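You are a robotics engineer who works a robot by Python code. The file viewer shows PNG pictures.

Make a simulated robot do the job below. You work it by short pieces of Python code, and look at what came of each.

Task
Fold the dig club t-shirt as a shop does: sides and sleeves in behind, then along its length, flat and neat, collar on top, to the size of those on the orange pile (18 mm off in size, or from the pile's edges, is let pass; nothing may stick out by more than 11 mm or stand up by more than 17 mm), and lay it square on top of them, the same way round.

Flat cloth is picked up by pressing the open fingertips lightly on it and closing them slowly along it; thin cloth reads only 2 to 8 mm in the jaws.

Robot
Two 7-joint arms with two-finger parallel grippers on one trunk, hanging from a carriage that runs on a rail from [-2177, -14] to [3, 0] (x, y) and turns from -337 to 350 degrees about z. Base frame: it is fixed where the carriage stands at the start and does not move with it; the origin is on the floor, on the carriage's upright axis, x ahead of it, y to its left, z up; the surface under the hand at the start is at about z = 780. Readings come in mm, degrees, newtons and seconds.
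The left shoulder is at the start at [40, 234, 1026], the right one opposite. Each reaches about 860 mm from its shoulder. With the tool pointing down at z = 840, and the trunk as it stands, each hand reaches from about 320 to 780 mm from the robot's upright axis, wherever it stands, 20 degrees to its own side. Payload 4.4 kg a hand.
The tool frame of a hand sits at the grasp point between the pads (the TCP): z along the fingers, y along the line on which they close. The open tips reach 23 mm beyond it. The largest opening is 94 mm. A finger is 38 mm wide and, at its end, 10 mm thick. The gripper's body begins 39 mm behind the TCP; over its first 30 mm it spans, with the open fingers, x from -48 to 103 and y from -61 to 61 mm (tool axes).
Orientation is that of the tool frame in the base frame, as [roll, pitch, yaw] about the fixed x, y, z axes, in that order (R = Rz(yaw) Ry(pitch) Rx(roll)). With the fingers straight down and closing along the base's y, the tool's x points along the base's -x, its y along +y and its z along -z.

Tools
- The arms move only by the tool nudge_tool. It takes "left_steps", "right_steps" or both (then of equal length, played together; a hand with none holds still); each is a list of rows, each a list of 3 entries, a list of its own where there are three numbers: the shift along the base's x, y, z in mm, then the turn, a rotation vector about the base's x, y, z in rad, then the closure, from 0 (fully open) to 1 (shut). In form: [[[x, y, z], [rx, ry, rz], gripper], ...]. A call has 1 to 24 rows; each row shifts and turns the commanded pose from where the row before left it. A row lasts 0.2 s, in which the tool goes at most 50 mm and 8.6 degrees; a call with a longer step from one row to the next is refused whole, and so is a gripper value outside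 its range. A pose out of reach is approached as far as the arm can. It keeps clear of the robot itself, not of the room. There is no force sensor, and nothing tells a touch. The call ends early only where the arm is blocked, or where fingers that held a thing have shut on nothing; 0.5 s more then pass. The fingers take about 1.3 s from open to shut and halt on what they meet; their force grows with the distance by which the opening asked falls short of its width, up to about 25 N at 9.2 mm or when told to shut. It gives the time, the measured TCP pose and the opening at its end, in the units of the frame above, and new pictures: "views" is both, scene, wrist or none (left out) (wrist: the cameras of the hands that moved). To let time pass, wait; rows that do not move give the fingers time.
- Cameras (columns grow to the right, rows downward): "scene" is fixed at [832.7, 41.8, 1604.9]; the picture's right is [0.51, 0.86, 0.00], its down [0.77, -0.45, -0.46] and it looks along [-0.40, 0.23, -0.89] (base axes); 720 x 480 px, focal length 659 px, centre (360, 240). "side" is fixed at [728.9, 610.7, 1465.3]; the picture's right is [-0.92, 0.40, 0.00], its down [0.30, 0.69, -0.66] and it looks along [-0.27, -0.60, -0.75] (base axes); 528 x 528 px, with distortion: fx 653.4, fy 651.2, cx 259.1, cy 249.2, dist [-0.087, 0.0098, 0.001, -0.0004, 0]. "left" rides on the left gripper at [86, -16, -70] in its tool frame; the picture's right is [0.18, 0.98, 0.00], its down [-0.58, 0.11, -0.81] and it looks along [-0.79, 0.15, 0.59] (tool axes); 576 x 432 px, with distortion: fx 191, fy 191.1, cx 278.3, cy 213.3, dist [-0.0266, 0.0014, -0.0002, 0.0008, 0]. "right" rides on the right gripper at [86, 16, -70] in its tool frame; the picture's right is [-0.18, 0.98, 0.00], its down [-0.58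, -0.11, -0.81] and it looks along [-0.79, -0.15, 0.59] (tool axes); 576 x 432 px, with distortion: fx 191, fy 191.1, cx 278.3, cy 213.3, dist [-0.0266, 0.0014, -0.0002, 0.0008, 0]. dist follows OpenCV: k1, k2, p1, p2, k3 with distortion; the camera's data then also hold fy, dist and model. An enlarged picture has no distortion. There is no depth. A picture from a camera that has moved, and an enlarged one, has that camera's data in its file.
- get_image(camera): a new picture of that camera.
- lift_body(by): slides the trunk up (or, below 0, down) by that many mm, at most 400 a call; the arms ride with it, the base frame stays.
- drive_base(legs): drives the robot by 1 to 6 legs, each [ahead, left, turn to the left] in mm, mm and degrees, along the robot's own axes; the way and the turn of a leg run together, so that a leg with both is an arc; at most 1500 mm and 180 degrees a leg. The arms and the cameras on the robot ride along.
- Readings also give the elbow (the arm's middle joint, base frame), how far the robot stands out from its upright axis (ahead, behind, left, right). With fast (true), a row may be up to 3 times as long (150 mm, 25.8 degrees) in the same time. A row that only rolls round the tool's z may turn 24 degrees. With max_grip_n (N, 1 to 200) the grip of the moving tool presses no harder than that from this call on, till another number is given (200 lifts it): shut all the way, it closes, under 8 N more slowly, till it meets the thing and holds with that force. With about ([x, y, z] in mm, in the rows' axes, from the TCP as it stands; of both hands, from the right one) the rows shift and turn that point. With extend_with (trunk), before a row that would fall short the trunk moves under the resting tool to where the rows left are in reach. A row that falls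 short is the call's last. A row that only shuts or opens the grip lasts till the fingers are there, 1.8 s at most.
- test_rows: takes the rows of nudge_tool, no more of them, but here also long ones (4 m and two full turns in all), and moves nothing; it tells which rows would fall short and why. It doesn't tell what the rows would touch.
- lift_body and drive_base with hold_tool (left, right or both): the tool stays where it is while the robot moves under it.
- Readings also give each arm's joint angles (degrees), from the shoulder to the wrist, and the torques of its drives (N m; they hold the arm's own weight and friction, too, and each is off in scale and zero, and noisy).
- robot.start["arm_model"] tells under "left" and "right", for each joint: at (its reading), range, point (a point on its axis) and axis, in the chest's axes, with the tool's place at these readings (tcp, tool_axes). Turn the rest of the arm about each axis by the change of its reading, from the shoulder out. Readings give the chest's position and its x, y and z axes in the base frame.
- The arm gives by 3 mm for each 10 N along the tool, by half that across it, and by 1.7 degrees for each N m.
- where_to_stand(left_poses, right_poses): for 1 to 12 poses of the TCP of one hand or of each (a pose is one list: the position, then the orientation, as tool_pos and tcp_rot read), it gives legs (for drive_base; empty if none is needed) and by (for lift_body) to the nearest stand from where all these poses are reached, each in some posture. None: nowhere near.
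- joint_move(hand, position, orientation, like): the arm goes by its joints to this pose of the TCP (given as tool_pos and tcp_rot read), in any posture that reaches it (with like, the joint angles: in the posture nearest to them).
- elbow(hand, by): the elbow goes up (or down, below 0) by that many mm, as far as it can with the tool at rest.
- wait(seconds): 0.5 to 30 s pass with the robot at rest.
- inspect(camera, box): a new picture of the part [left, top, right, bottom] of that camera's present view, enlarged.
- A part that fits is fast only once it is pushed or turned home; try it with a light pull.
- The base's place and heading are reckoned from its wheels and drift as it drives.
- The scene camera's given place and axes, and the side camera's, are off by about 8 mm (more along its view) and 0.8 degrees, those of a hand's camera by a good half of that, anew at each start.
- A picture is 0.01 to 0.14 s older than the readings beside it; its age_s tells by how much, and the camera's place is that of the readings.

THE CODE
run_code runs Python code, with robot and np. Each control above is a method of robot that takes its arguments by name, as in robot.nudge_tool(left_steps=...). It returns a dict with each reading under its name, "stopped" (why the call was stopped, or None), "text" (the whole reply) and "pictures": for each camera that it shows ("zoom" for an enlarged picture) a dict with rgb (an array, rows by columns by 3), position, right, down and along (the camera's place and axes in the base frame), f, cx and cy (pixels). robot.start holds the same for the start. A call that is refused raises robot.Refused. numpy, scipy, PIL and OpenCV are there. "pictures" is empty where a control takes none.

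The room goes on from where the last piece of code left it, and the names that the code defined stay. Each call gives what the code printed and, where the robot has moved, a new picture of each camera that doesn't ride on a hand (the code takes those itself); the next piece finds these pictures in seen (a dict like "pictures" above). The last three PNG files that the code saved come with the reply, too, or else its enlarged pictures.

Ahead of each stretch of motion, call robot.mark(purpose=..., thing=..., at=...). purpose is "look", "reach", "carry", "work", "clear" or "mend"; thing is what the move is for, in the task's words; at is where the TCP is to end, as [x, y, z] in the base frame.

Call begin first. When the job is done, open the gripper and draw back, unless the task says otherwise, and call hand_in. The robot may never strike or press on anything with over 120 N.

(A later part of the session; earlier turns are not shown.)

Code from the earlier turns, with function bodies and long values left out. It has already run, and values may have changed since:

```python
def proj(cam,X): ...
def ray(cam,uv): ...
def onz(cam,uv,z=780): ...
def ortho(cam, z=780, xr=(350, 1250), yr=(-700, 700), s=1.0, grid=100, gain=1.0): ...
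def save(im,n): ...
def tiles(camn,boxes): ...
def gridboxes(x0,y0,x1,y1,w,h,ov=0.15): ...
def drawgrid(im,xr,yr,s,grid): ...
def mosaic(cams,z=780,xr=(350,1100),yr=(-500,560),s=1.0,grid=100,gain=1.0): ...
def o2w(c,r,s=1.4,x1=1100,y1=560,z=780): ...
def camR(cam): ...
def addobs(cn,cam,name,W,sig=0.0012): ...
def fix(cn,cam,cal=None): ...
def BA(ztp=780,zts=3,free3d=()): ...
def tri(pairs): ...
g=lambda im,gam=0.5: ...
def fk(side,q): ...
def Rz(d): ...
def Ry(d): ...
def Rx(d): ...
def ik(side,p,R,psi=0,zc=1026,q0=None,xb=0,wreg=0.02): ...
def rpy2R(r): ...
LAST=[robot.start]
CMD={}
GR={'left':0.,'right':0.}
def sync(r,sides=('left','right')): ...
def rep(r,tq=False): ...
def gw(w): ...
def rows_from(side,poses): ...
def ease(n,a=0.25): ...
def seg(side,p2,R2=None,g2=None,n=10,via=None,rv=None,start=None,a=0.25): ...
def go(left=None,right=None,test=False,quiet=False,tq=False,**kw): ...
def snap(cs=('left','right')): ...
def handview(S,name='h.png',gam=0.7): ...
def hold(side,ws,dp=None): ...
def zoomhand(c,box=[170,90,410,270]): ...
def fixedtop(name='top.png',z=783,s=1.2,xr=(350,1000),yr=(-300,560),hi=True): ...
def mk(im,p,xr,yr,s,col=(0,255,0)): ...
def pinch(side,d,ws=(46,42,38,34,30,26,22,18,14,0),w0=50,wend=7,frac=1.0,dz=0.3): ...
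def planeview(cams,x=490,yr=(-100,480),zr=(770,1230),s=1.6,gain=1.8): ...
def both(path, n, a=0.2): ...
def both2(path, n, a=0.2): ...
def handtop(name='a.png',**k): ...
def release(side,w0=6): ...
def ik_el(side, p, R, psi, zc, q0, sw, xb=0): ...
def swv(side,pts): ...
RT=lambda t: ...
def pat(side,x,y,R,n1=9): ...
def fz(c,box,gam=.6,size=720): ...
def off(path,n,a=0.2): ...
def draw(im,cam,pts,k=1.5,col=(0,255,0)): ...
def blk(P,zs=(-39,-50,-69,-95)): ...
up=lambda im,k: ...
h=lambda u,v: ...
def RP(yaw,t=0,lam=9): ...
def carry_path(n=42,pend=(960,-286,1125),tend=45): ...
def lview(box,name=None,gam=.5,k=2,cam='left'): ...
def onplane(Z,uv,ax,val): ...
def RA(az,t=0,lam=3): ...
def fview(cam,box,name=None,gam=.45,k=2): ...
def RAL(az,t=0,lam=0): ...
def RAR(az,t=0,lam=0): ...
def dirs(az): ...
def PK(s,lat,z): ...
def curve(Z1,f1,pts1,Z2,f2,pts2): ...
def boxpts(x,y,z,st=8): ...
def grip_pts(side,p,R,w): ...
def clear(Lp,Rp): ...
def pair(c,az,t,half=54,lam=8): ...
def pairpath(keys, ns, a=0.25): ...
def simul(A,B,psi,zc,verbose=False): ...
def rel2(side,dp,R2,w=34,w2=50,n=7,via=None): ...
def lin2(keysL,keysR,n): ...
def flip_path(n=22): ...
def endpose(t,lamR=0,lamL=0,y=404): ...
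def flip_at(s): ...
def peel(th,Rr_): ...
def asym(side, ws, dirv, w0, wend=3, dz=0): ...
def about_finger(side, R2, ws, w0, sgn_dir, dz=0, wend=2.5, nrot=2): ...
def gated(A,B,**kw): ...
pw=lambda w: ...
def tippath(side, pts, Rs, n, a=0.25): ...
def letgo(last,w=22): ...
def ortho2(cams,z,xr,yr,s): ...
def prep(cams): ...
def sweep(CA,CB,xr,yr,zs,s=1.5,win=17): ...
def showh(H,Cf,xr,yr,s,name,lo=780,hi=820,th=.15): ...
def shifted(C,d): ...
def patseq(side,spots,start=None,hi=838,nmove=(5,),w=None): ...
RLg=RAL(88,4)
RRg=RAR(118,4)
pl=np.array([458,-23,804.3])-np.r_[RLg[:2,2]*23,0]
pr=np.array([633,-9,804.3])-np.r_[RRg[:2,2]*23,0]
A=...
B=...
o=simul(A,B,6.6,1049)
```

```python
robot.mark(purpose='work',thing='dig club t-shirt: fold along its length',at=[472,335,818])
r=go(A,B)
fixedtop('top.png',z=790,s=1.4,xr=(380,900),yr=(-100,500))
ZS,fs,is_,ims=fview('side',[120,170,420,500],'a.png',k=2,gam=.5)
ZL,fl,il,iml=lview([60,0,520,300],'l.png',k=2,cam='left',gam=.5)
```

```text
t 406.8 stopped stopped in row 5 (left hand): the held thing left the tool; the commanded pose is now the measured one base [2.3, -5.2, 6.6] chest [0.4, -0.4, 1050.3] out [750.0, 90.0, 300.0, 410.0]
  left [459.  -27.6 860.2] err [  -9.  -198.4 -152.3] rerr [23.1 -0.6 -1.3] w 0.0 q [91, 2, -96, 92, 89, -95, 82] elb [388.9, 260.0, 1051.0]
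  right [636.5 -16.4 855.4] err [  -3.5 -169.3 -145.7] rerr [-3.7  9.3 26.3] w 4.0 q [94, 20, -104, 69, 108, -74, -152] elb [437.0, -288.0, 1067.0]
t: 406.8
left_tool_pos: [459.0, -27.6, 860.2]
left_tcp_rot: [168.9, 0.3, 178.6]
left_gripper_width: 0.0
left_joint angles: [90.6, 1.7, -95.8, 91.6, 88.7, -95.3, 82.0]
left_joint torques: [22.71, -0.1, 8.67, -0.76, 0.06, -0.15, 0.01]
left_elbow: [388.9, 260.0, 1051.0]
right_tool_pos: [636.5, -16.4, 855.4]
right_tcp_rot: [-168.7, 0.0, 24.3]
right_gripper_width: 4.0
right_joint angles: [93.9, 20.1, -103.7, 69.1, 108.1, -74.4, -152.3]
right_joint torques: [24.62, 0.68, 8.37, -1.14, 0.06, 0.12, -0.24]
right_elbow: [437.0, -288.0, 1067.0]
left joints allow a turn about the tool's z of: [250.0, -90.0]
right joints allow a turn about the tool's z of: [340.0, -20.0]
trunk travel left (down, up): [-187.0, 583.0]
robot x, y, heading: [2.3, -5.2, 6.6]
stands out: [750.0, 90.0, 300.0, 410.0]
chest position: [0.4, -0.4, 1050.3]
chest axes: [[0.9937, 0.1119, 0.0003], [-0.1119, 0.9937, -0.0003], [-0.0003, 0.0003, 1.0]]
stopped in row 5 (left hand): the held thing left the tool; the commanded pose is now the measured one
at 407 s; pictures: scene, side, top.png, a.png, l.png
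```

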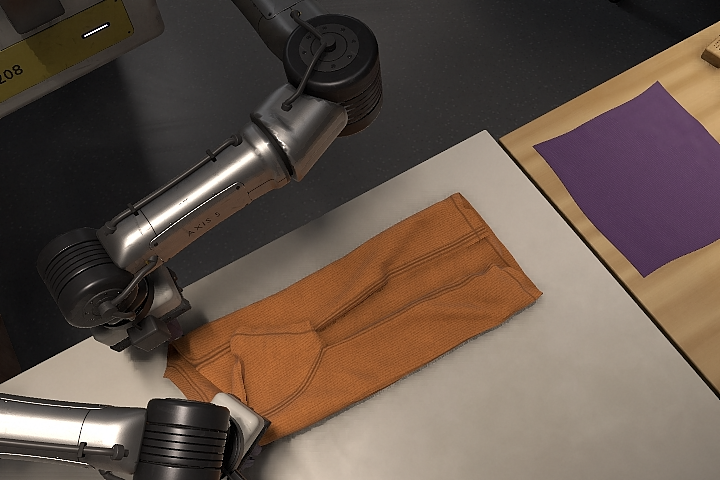

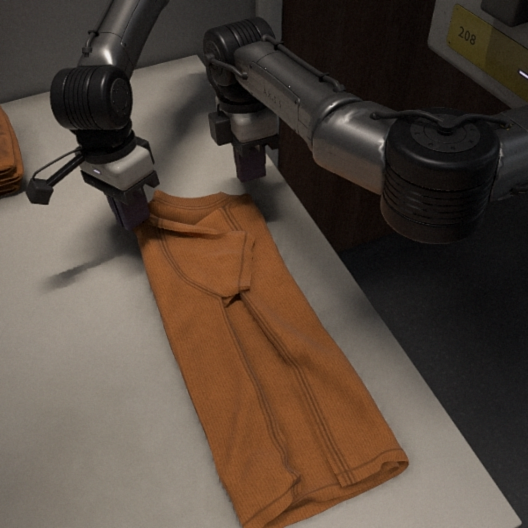

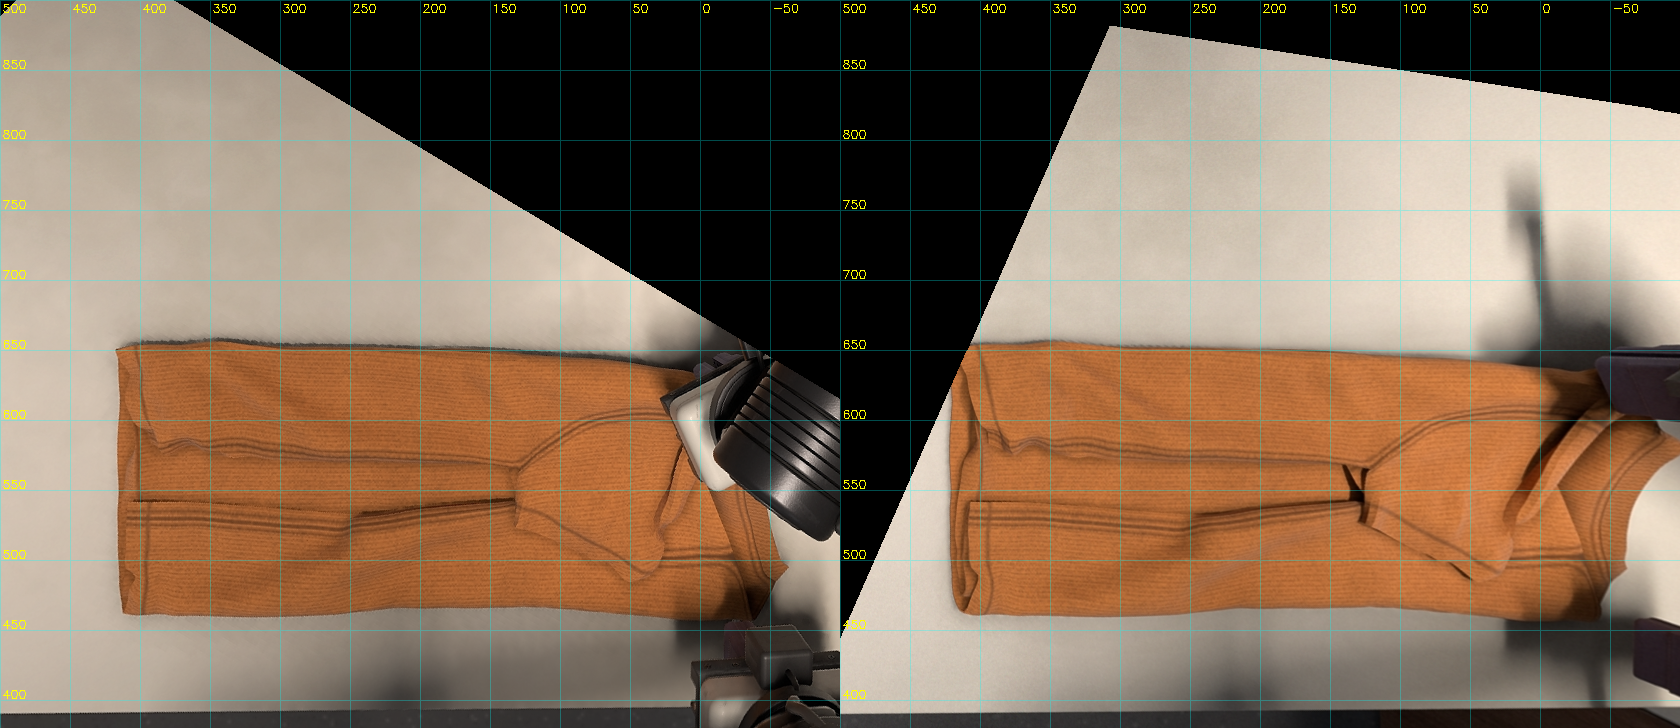

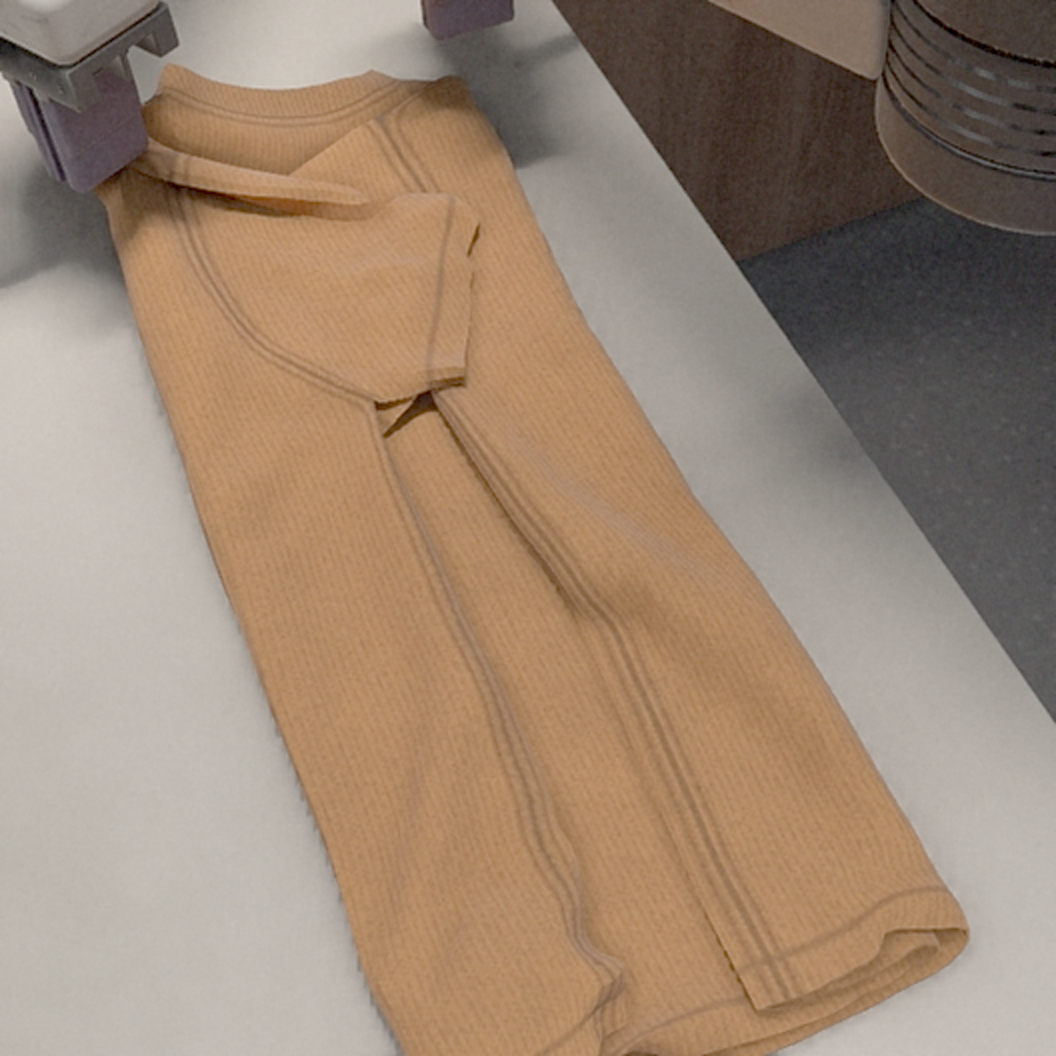

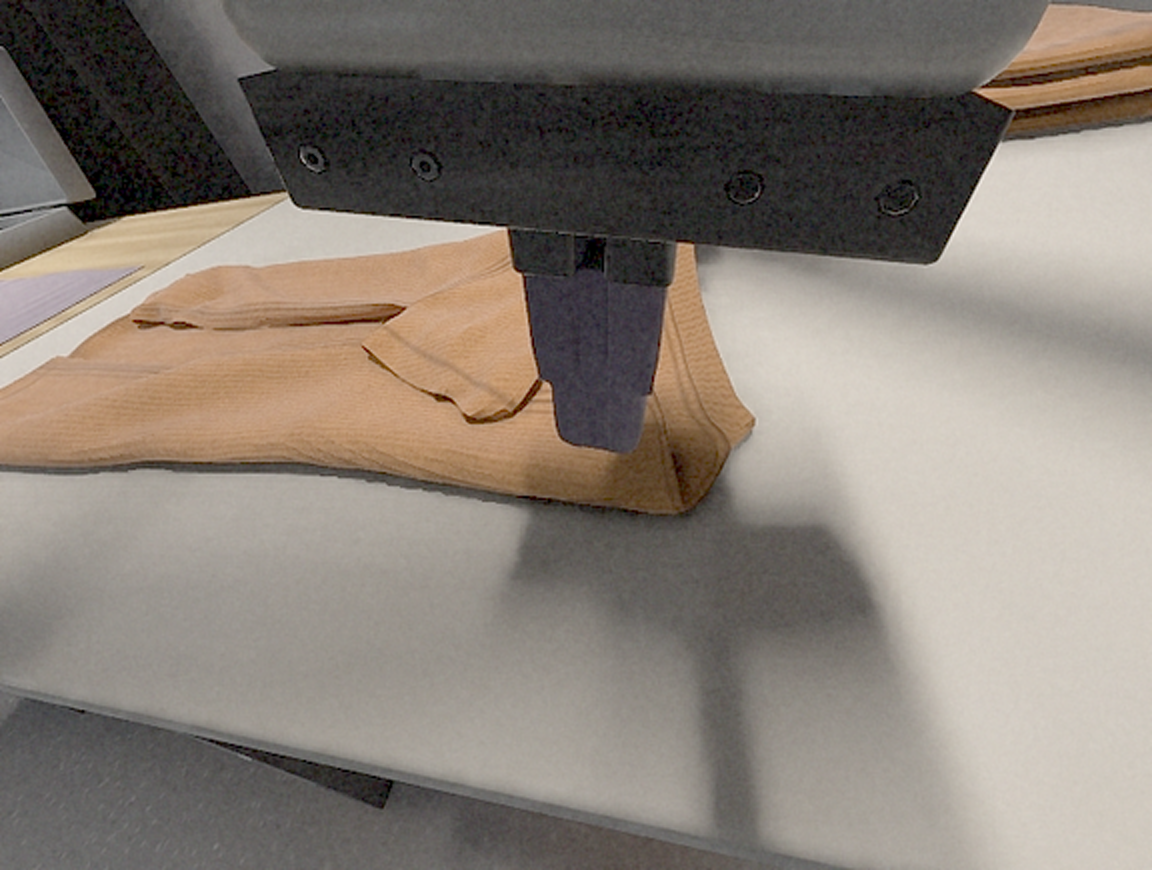

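```python
sync(LAST[0]); GR['left']=1.; GR['right']=1.
ZL,fl,il,iml=lview([190,70,320,180],'l.png',k=2,cam='left',gam=.45)
ZR,fr,ir,imr=lview([190,80,370,215],'r.png',k=2,cam='right',gam=.45)
ZS,fs,is_,ims=fview('side',[195,170,285,250],'a.png',k=2,gam=.45)
```

```text
at 407 s; pictures: l.png, r.png, a.png
```

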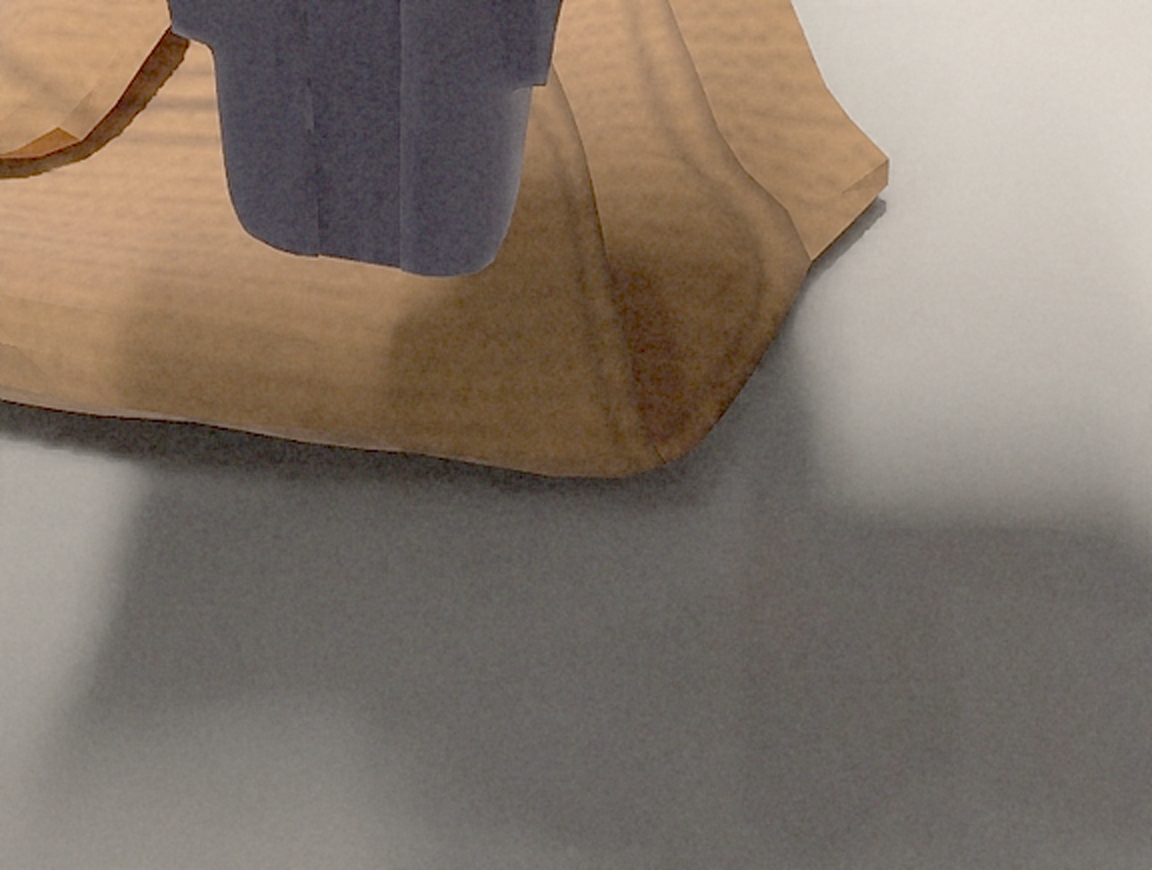

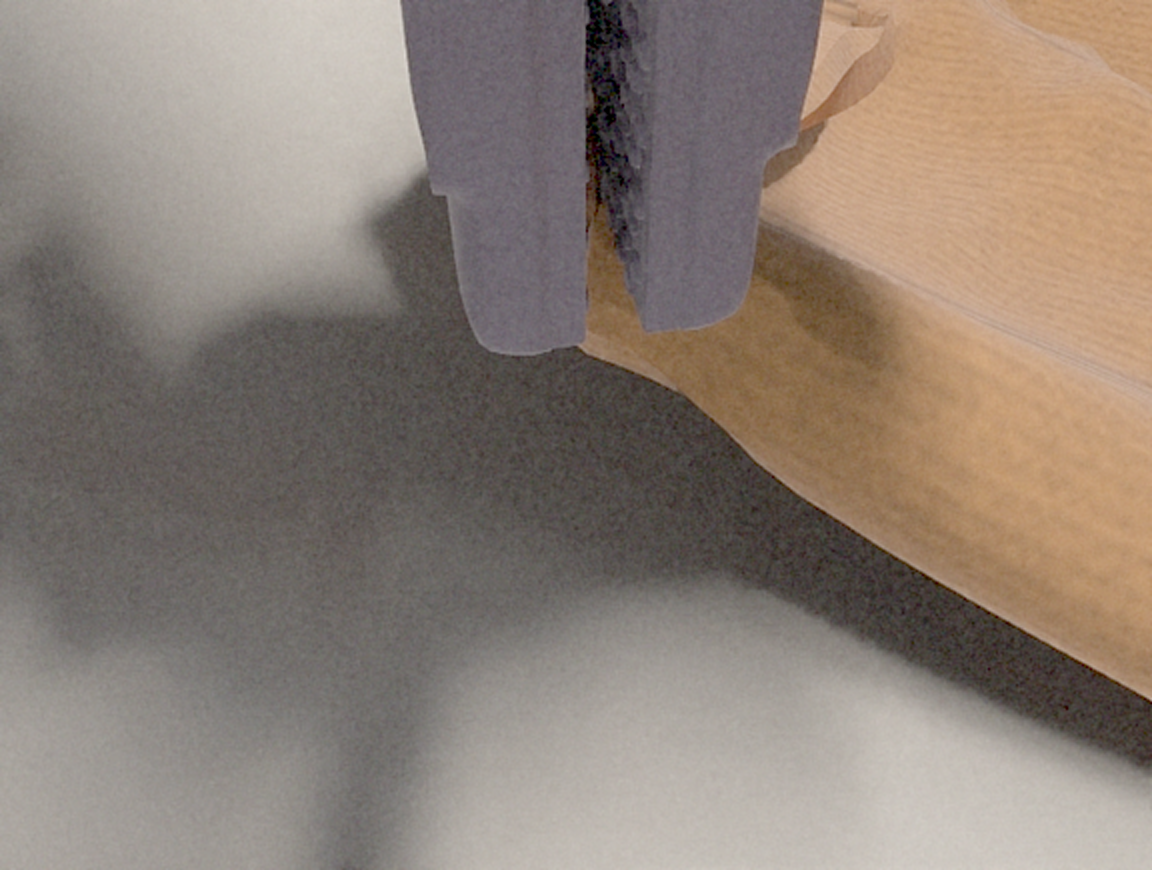

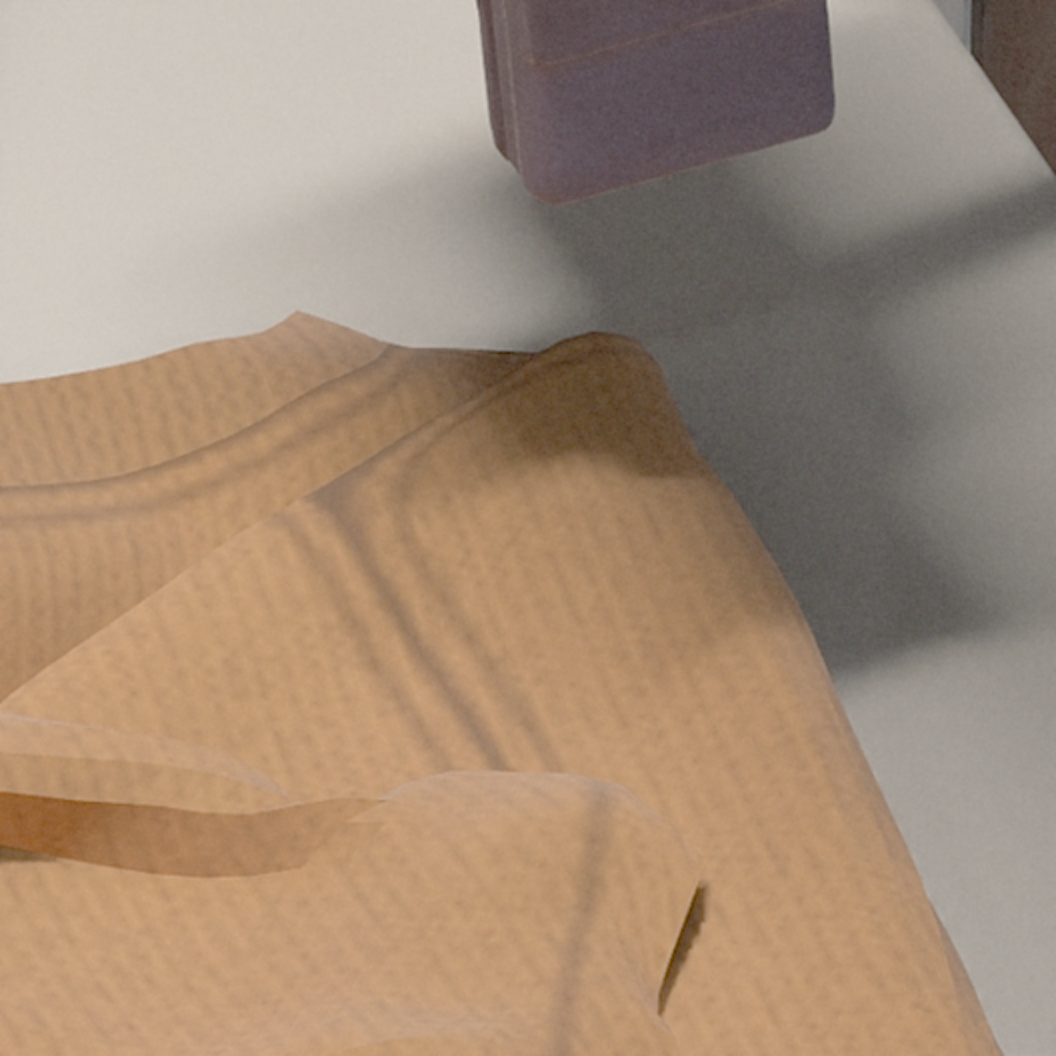

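```python
print('neck',tri([(ZL,fl(888,160)),(ZS,fs(298,311))]),'base',tri([(ZL,fl(800,235)),(ZS,fs(390,344))]))
print('flap edge'); curve(ZL,fl,[(640,420),(622,320),(598,210),(570,100)],ZS,fs,[(640,345),(595,332),(545,350),(450,412),(350,472),(280,513),(150,600)])
print('shoulder line'); curve(ZS,fs,[(400,346),(470,348),(530,352)],ZL,fl,[(810,262),(770,345),(720,420),(660,465)])
for uv in ((810,262),(770,345),(720,420),(660,465),(610,478),(400,450),(100,412)): print(uv,onz(ZL,fl(*uv),784)[0].round(),onz(ZL,fl(*uv),792)[0].round())
```

```text
neck (array([492.90850395, -63.66319418, 787.17378004]), [0.5, 0.5]) base (array([483.76390462, -53.71184744, 786.19497432]), [1.1, 1.1])
flap edge
(640, 420) [640. 345.] [457. -37. 792.] [0.2, 0.2]
(622, 320) [598. 333.] [464. -35. 798.] [0.1, 0.1]
(598, 210) [518. 368.] [476. -32. 799.] [0.1, 0.1]
(570, 100) [407. 438.] [493. -28. 797.] [0.1, 0.1]
shoulder line
(400, 346) [810. 262.] [482. -55. 784.] [1.2, 1.2]
(470, 348) [790. 304.] [475. -51. 785.] [0.1, 0.1]
(530, 352) [759. 361.] [468. -48. 785.] [0.2, 0.2]
(810, 262) [481. -54. 784.] [475. -54. 792.]
(770, 345) [471. -49. 784.] [465. -49. 792.]
(720, 420) [462. -44. 784.] [457. -44. 792.]
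(660, 465) [457. -38. 784.] [452. -39. 792.]
(610, 478) [455. -33. 784.] [451. -34. 792.]
(400, 450) [457. -11. 784.] [452. -13. 792.]
(100, 412) [459.  24. 784.] [455.  20. 792.]
at 407 s; pictures: none, as the robot has not moved
```

```python
def edgepinch(Rf,az,I,ws,w0,dz=4.4,tmax=13,wend=5):
    # inner finger (toward az) rests with its inner tip edge at I; the outer one slides on the lower surface
    def pose(w,gwid):
        t=min(tmax,np.degrees(np.arcsin(dz/(w+6)))); R=Rf(az,t); yv=R[:,1]*np.sign(R[:,1]@dirs(az)[0])
        return (np.array(I,float)-yv*w/2-R[:,2]*23,R,gw(gwid))
    out=[]; prev=w0
    for w in list(ws)+[ws[-1]]:
        out.append(pose(max(prev,wend),w)); prev=w
    return pose(w0,w0),out
p0,CL=edgepinch(RAL,85,[465,-12,783.6],[44,38,32,26,21,16,0],50)
A=seg('left',p0[0]+[0,0,26],p0[1],p0[2],n=6); A+=seg('left',p0[0],n=4,start=A[-1]); A+=CL+[CL[-1]]
robot.mark(purpose='mend',thing='near shoulder of the dig club t-shirt: grip anew',at=[float(v) for v in CL[-1][0].round()])
print(clear(A[-1],(*CMD['right'],1)))
r=gated(A,None,tq=True)
ZL,fl,il,iml=lview([190,80,350,200],'l.png',k=2,cam='left',gam=.4)
ZS,fs,is_,ims=fview('side',[195,160,285,250],'a.png',k=2,gam=.45)
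```

```text
(74.2, 830.5, 780.3)
max step [(np.float64(7.9), np.float64(2.2))]
every row is in reach
t 412.1 stopped None base [2.3, -5.2, 6.6] chest [0.3, -0.2, 1050.4] out [750.0, 90.0, 300.0, 410.0]
  left [463.7 -19.6 807.4] err [-0.6 -0.   2. ] rerr [-0.3 -0.2  0.1] w 4.0 q [86, 2, -99, 90, 83, -93, 78] elb [388.0, 259.0, 1021.0]
    tq [20.58, -0.22, 7.14, 0.1, 0.02, -0.06, -0.01]
  right [636.  -16.1 855.3] err [-0.5  0.3 -0.1] rerr [-0.   0.1 -0. ] w 4.0 q [94, 20, -104, 69, 108, -74, -152] elb [437.0, -288.0, 1067.0]
    tq [25.49, 0.87, 8.03, -1.61, -0.03, 0.13, -0.22]
at 412 s; pictures: scene, side, l.png, a.png
```

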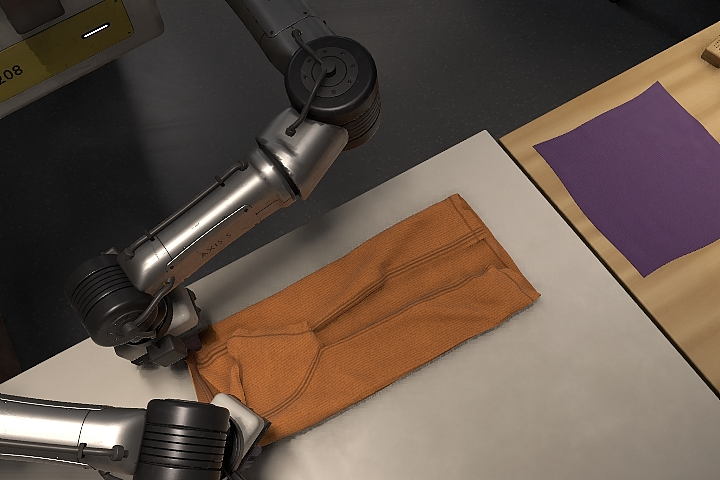

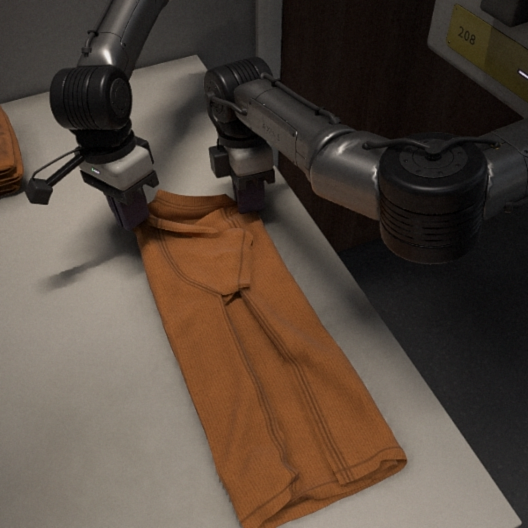

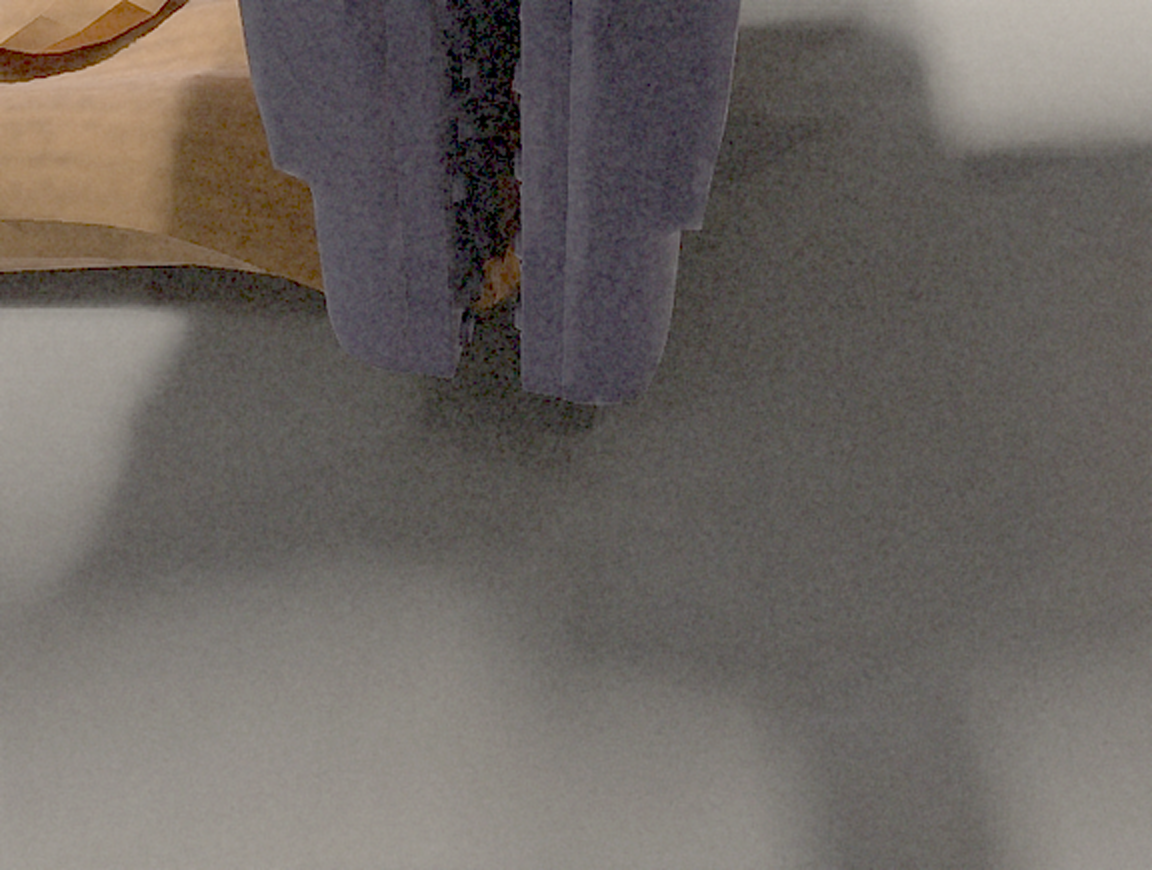

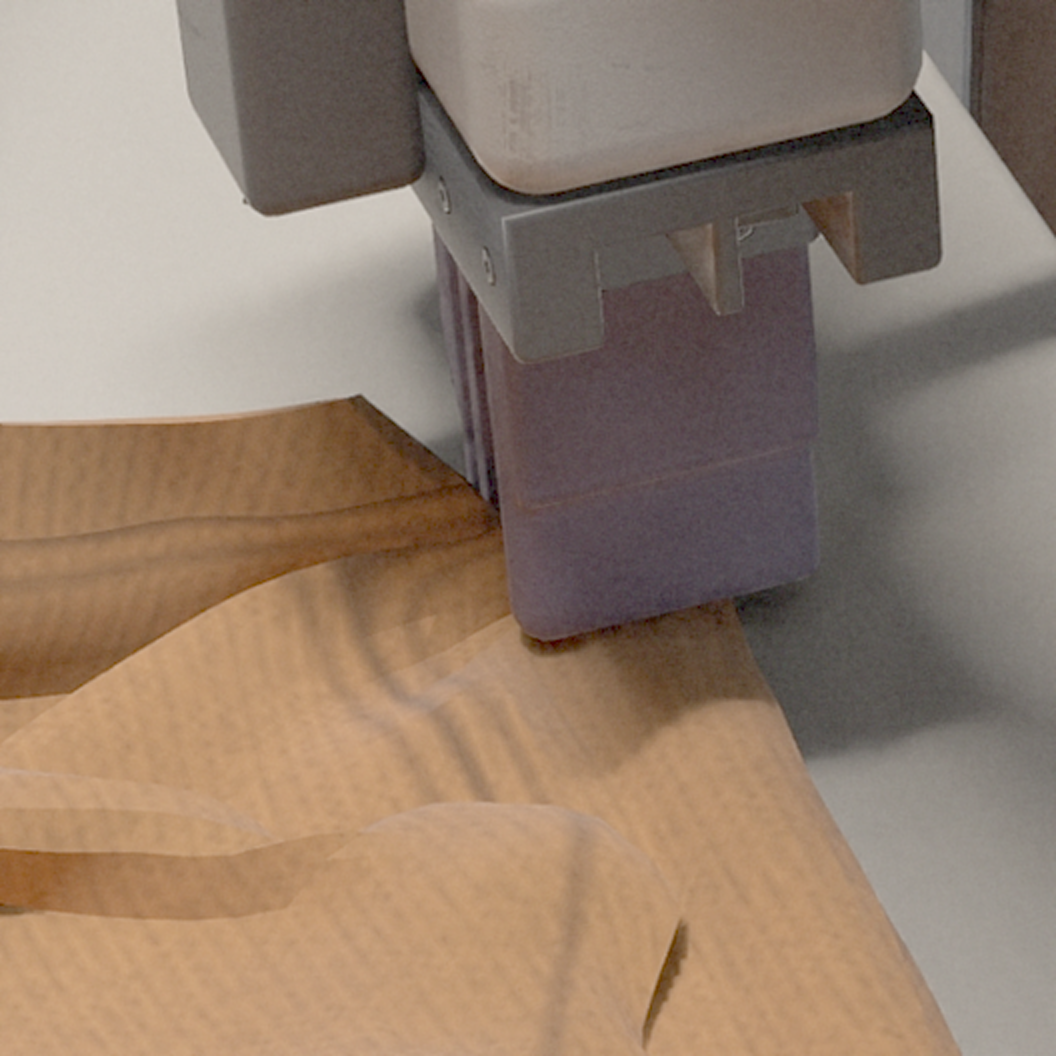

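```python
A=tippath('left',[[464,-14,850],[464,-4,930],[465,42,981],[467,110,998],[468,166,980]],[RAL(87,17),RAL(89,20),RAL(90,12),RAL(90,-2),RAL(90,-12)],20,a=.2)
Bf=tippath('right',[[635,-12,853],[636,-3,930],[638,43,981],[640,110,998],[641,165,980]],[RAR(112,14),RAR(107,20,3),RAR(102,20,7),RAR(96,17,10),RAR(90,13,10)],200,a=.001)
# keep the right tips level with the left ones
tp=lambda q:q[0]+q[1][:,2]*23
B=[]
for a_ in A:
    ta=tp(a_); B.append(min(Bf,key=lambda b_:np.linalg.norm(tp(b_)[1:]-ta[1:])))
B[-1]=Bf[-1]
for a_,b_ in list(zip(A,B))[::3]: print(tp(a_).round(),tp(b_).round())
robot.mark(purpose='work',thing='dig club t-shirt: fold along its length',at=[472,335,818])
r=gated(A,B)
fixedtop('top.png',z=790,s=1.4,xr=(380,900),yr=(-100,500))
ZS,fs,is_,ims=fview('side',[120,170,420,500],'a.png',k=2,gam=.5)
ZL,fl,il,iml=lview([60,0,520,300],'l.png',k=2,cam='left',gam=.5)
```

```text
[465. -14. 789.] [635. -12. 834.]
[464. -14. 835.] [635. -12. 834.]
[464. -12. 896.] [636. -11. 897.]
[464.   9. 951.] [637.   9. 951.]
[465.  57. 989.] [639.  57. 988.]
[467. 117. 997.] [640. 116. 997.]
[468. 161. 982.] [641. 161. 982.]
max step [(np.float64(22.2), np.float64(4.0)), (np.float64(21.4), np.float64(3.5))]
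every row is in reach
t 416.6 stopped None base [2.3, -5.2, 6.6] chest [-0.1, -0.0, 1050.2] out [750.0, 90.0, 510.0, 290.0]
  left [ 467.1  171.1 1001.8] err [-0.9  0.3 -0.7] rerr [ 0.2 -0.  -0.2] w 3.8 q [99, 38, -83, 107, 106, -89, 64] elb [298.0, 478.0, 1102.0]
  right [ 636.3  160.5 1002. ] err [-0.7  0.6 -0.1] rerr [ 0.2  0.  -0.1] w 4.0 q [106, -2, -101, 53, 108, -74, -119] elb [419.0, -142.0, 1145.0]
at 421 s; pictures: scene, side, top.png, a.png, l.png
```

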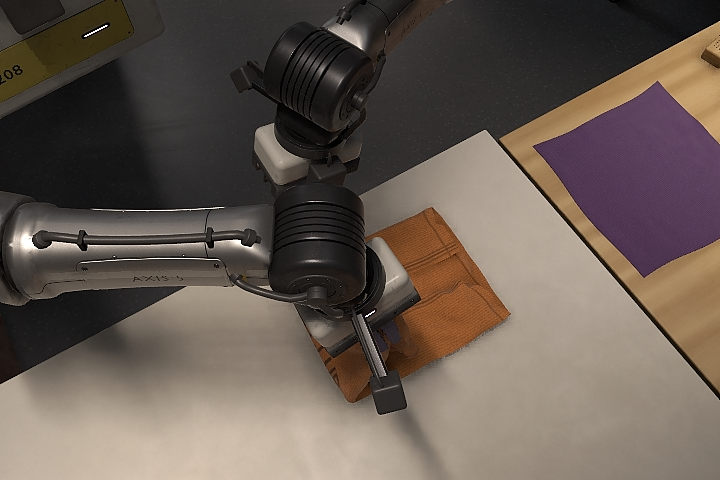

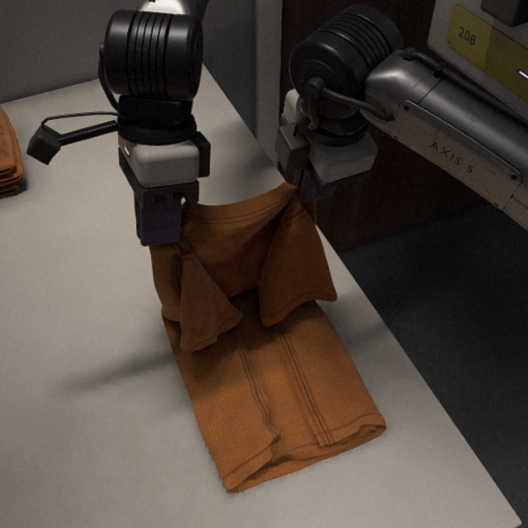

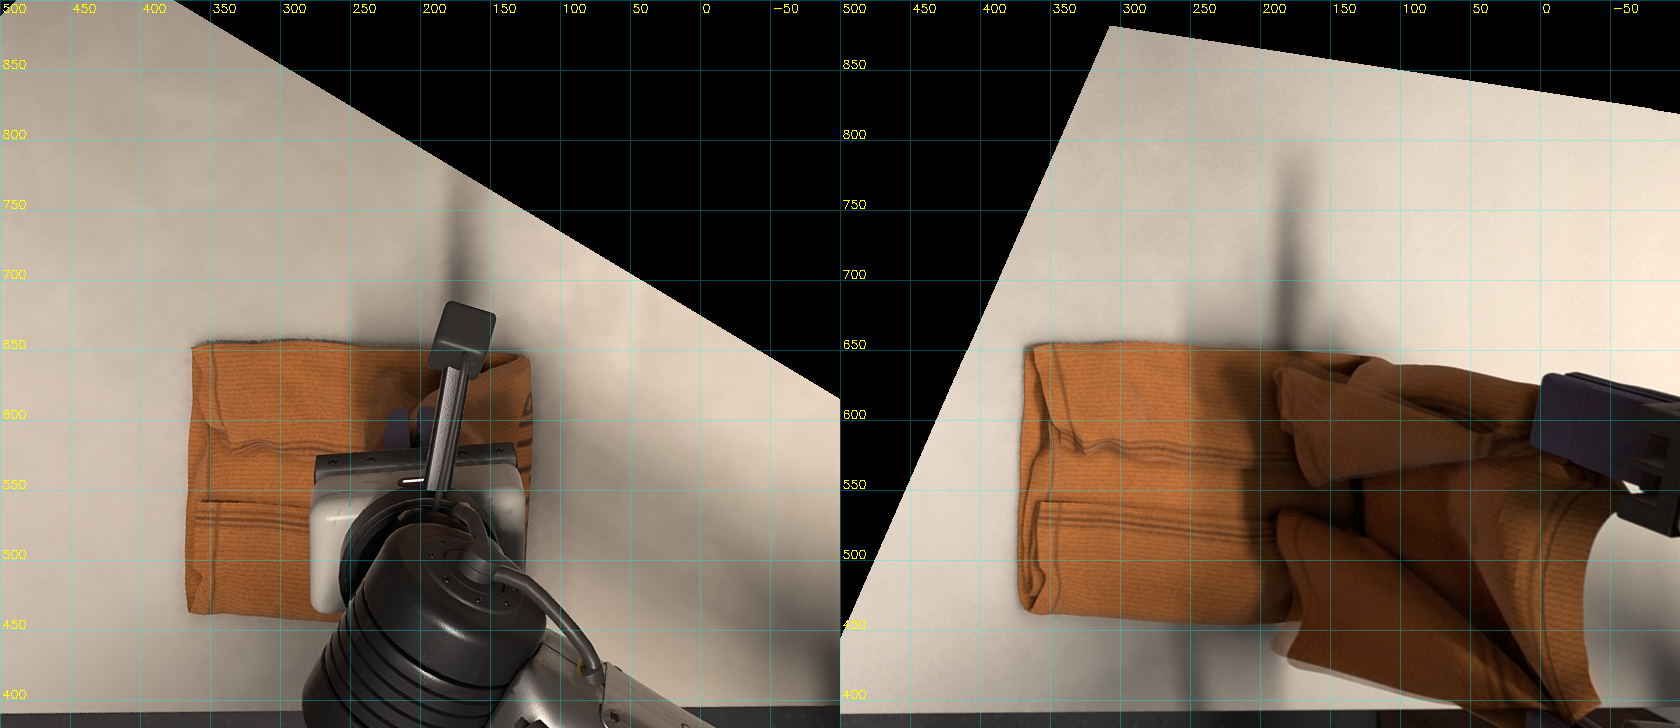

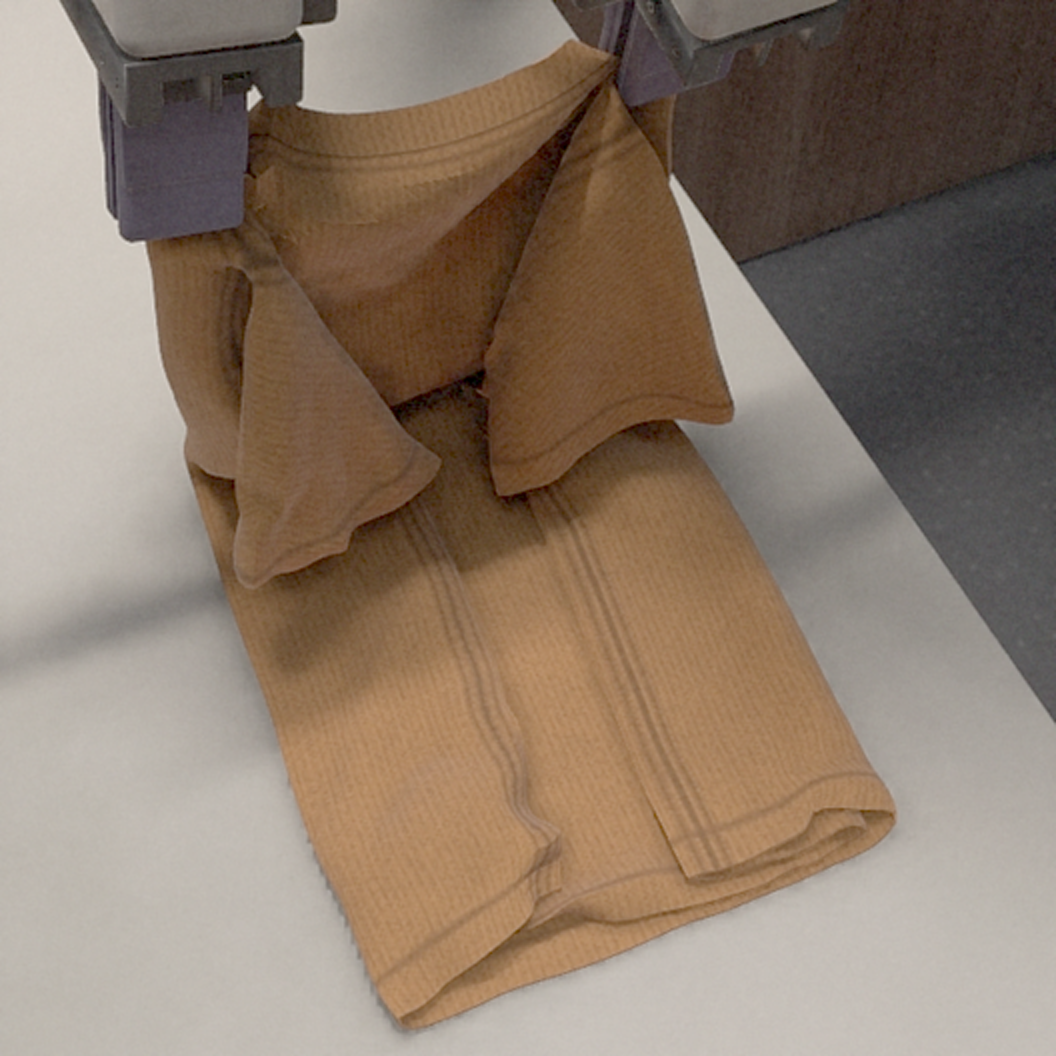

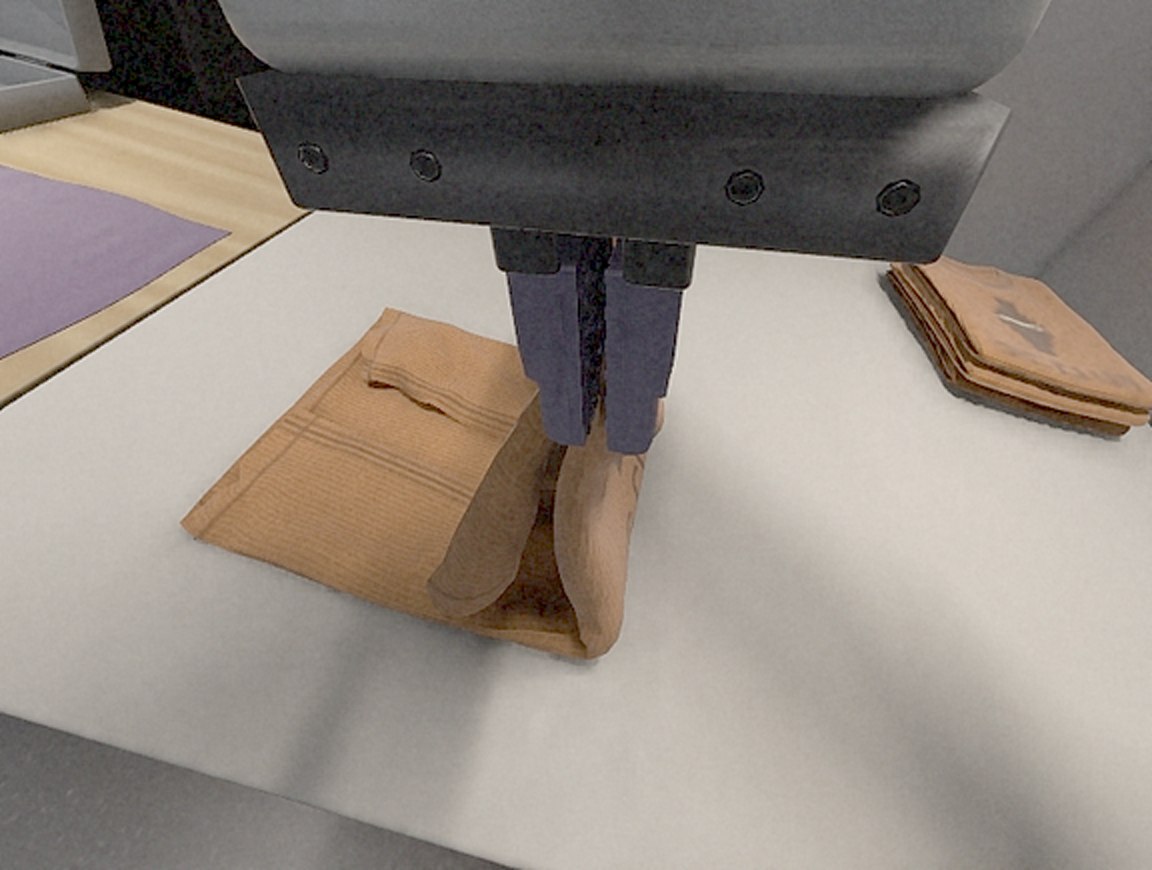

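```python
import inspect as _insp
from PIL import Image
ims={}
for c in ['scene','side','left','right']:
    r=robot.get_image(camera=c)
    ims[c]=r['pictures'][c]
print(r['text'][:3000])
Image.fromarray(ims['scene']['rgb']).resize((1440,960),Image.LANCZOS).save('a_scene.png')
Image.fromarray(ims['side']['rgb']).resize((1056,1056),Image.LANCZOS).save('a_side.png')
Image.fromarray(np.hstack([ims['left']['rgb'],ims['right']['rgb']])).resize((1728,648),Image.LANCZOS).save('a_hands.png')
```

```text
taken
at 421 s; pictures: a_scene.png, a_side.png, a_hands.png
```

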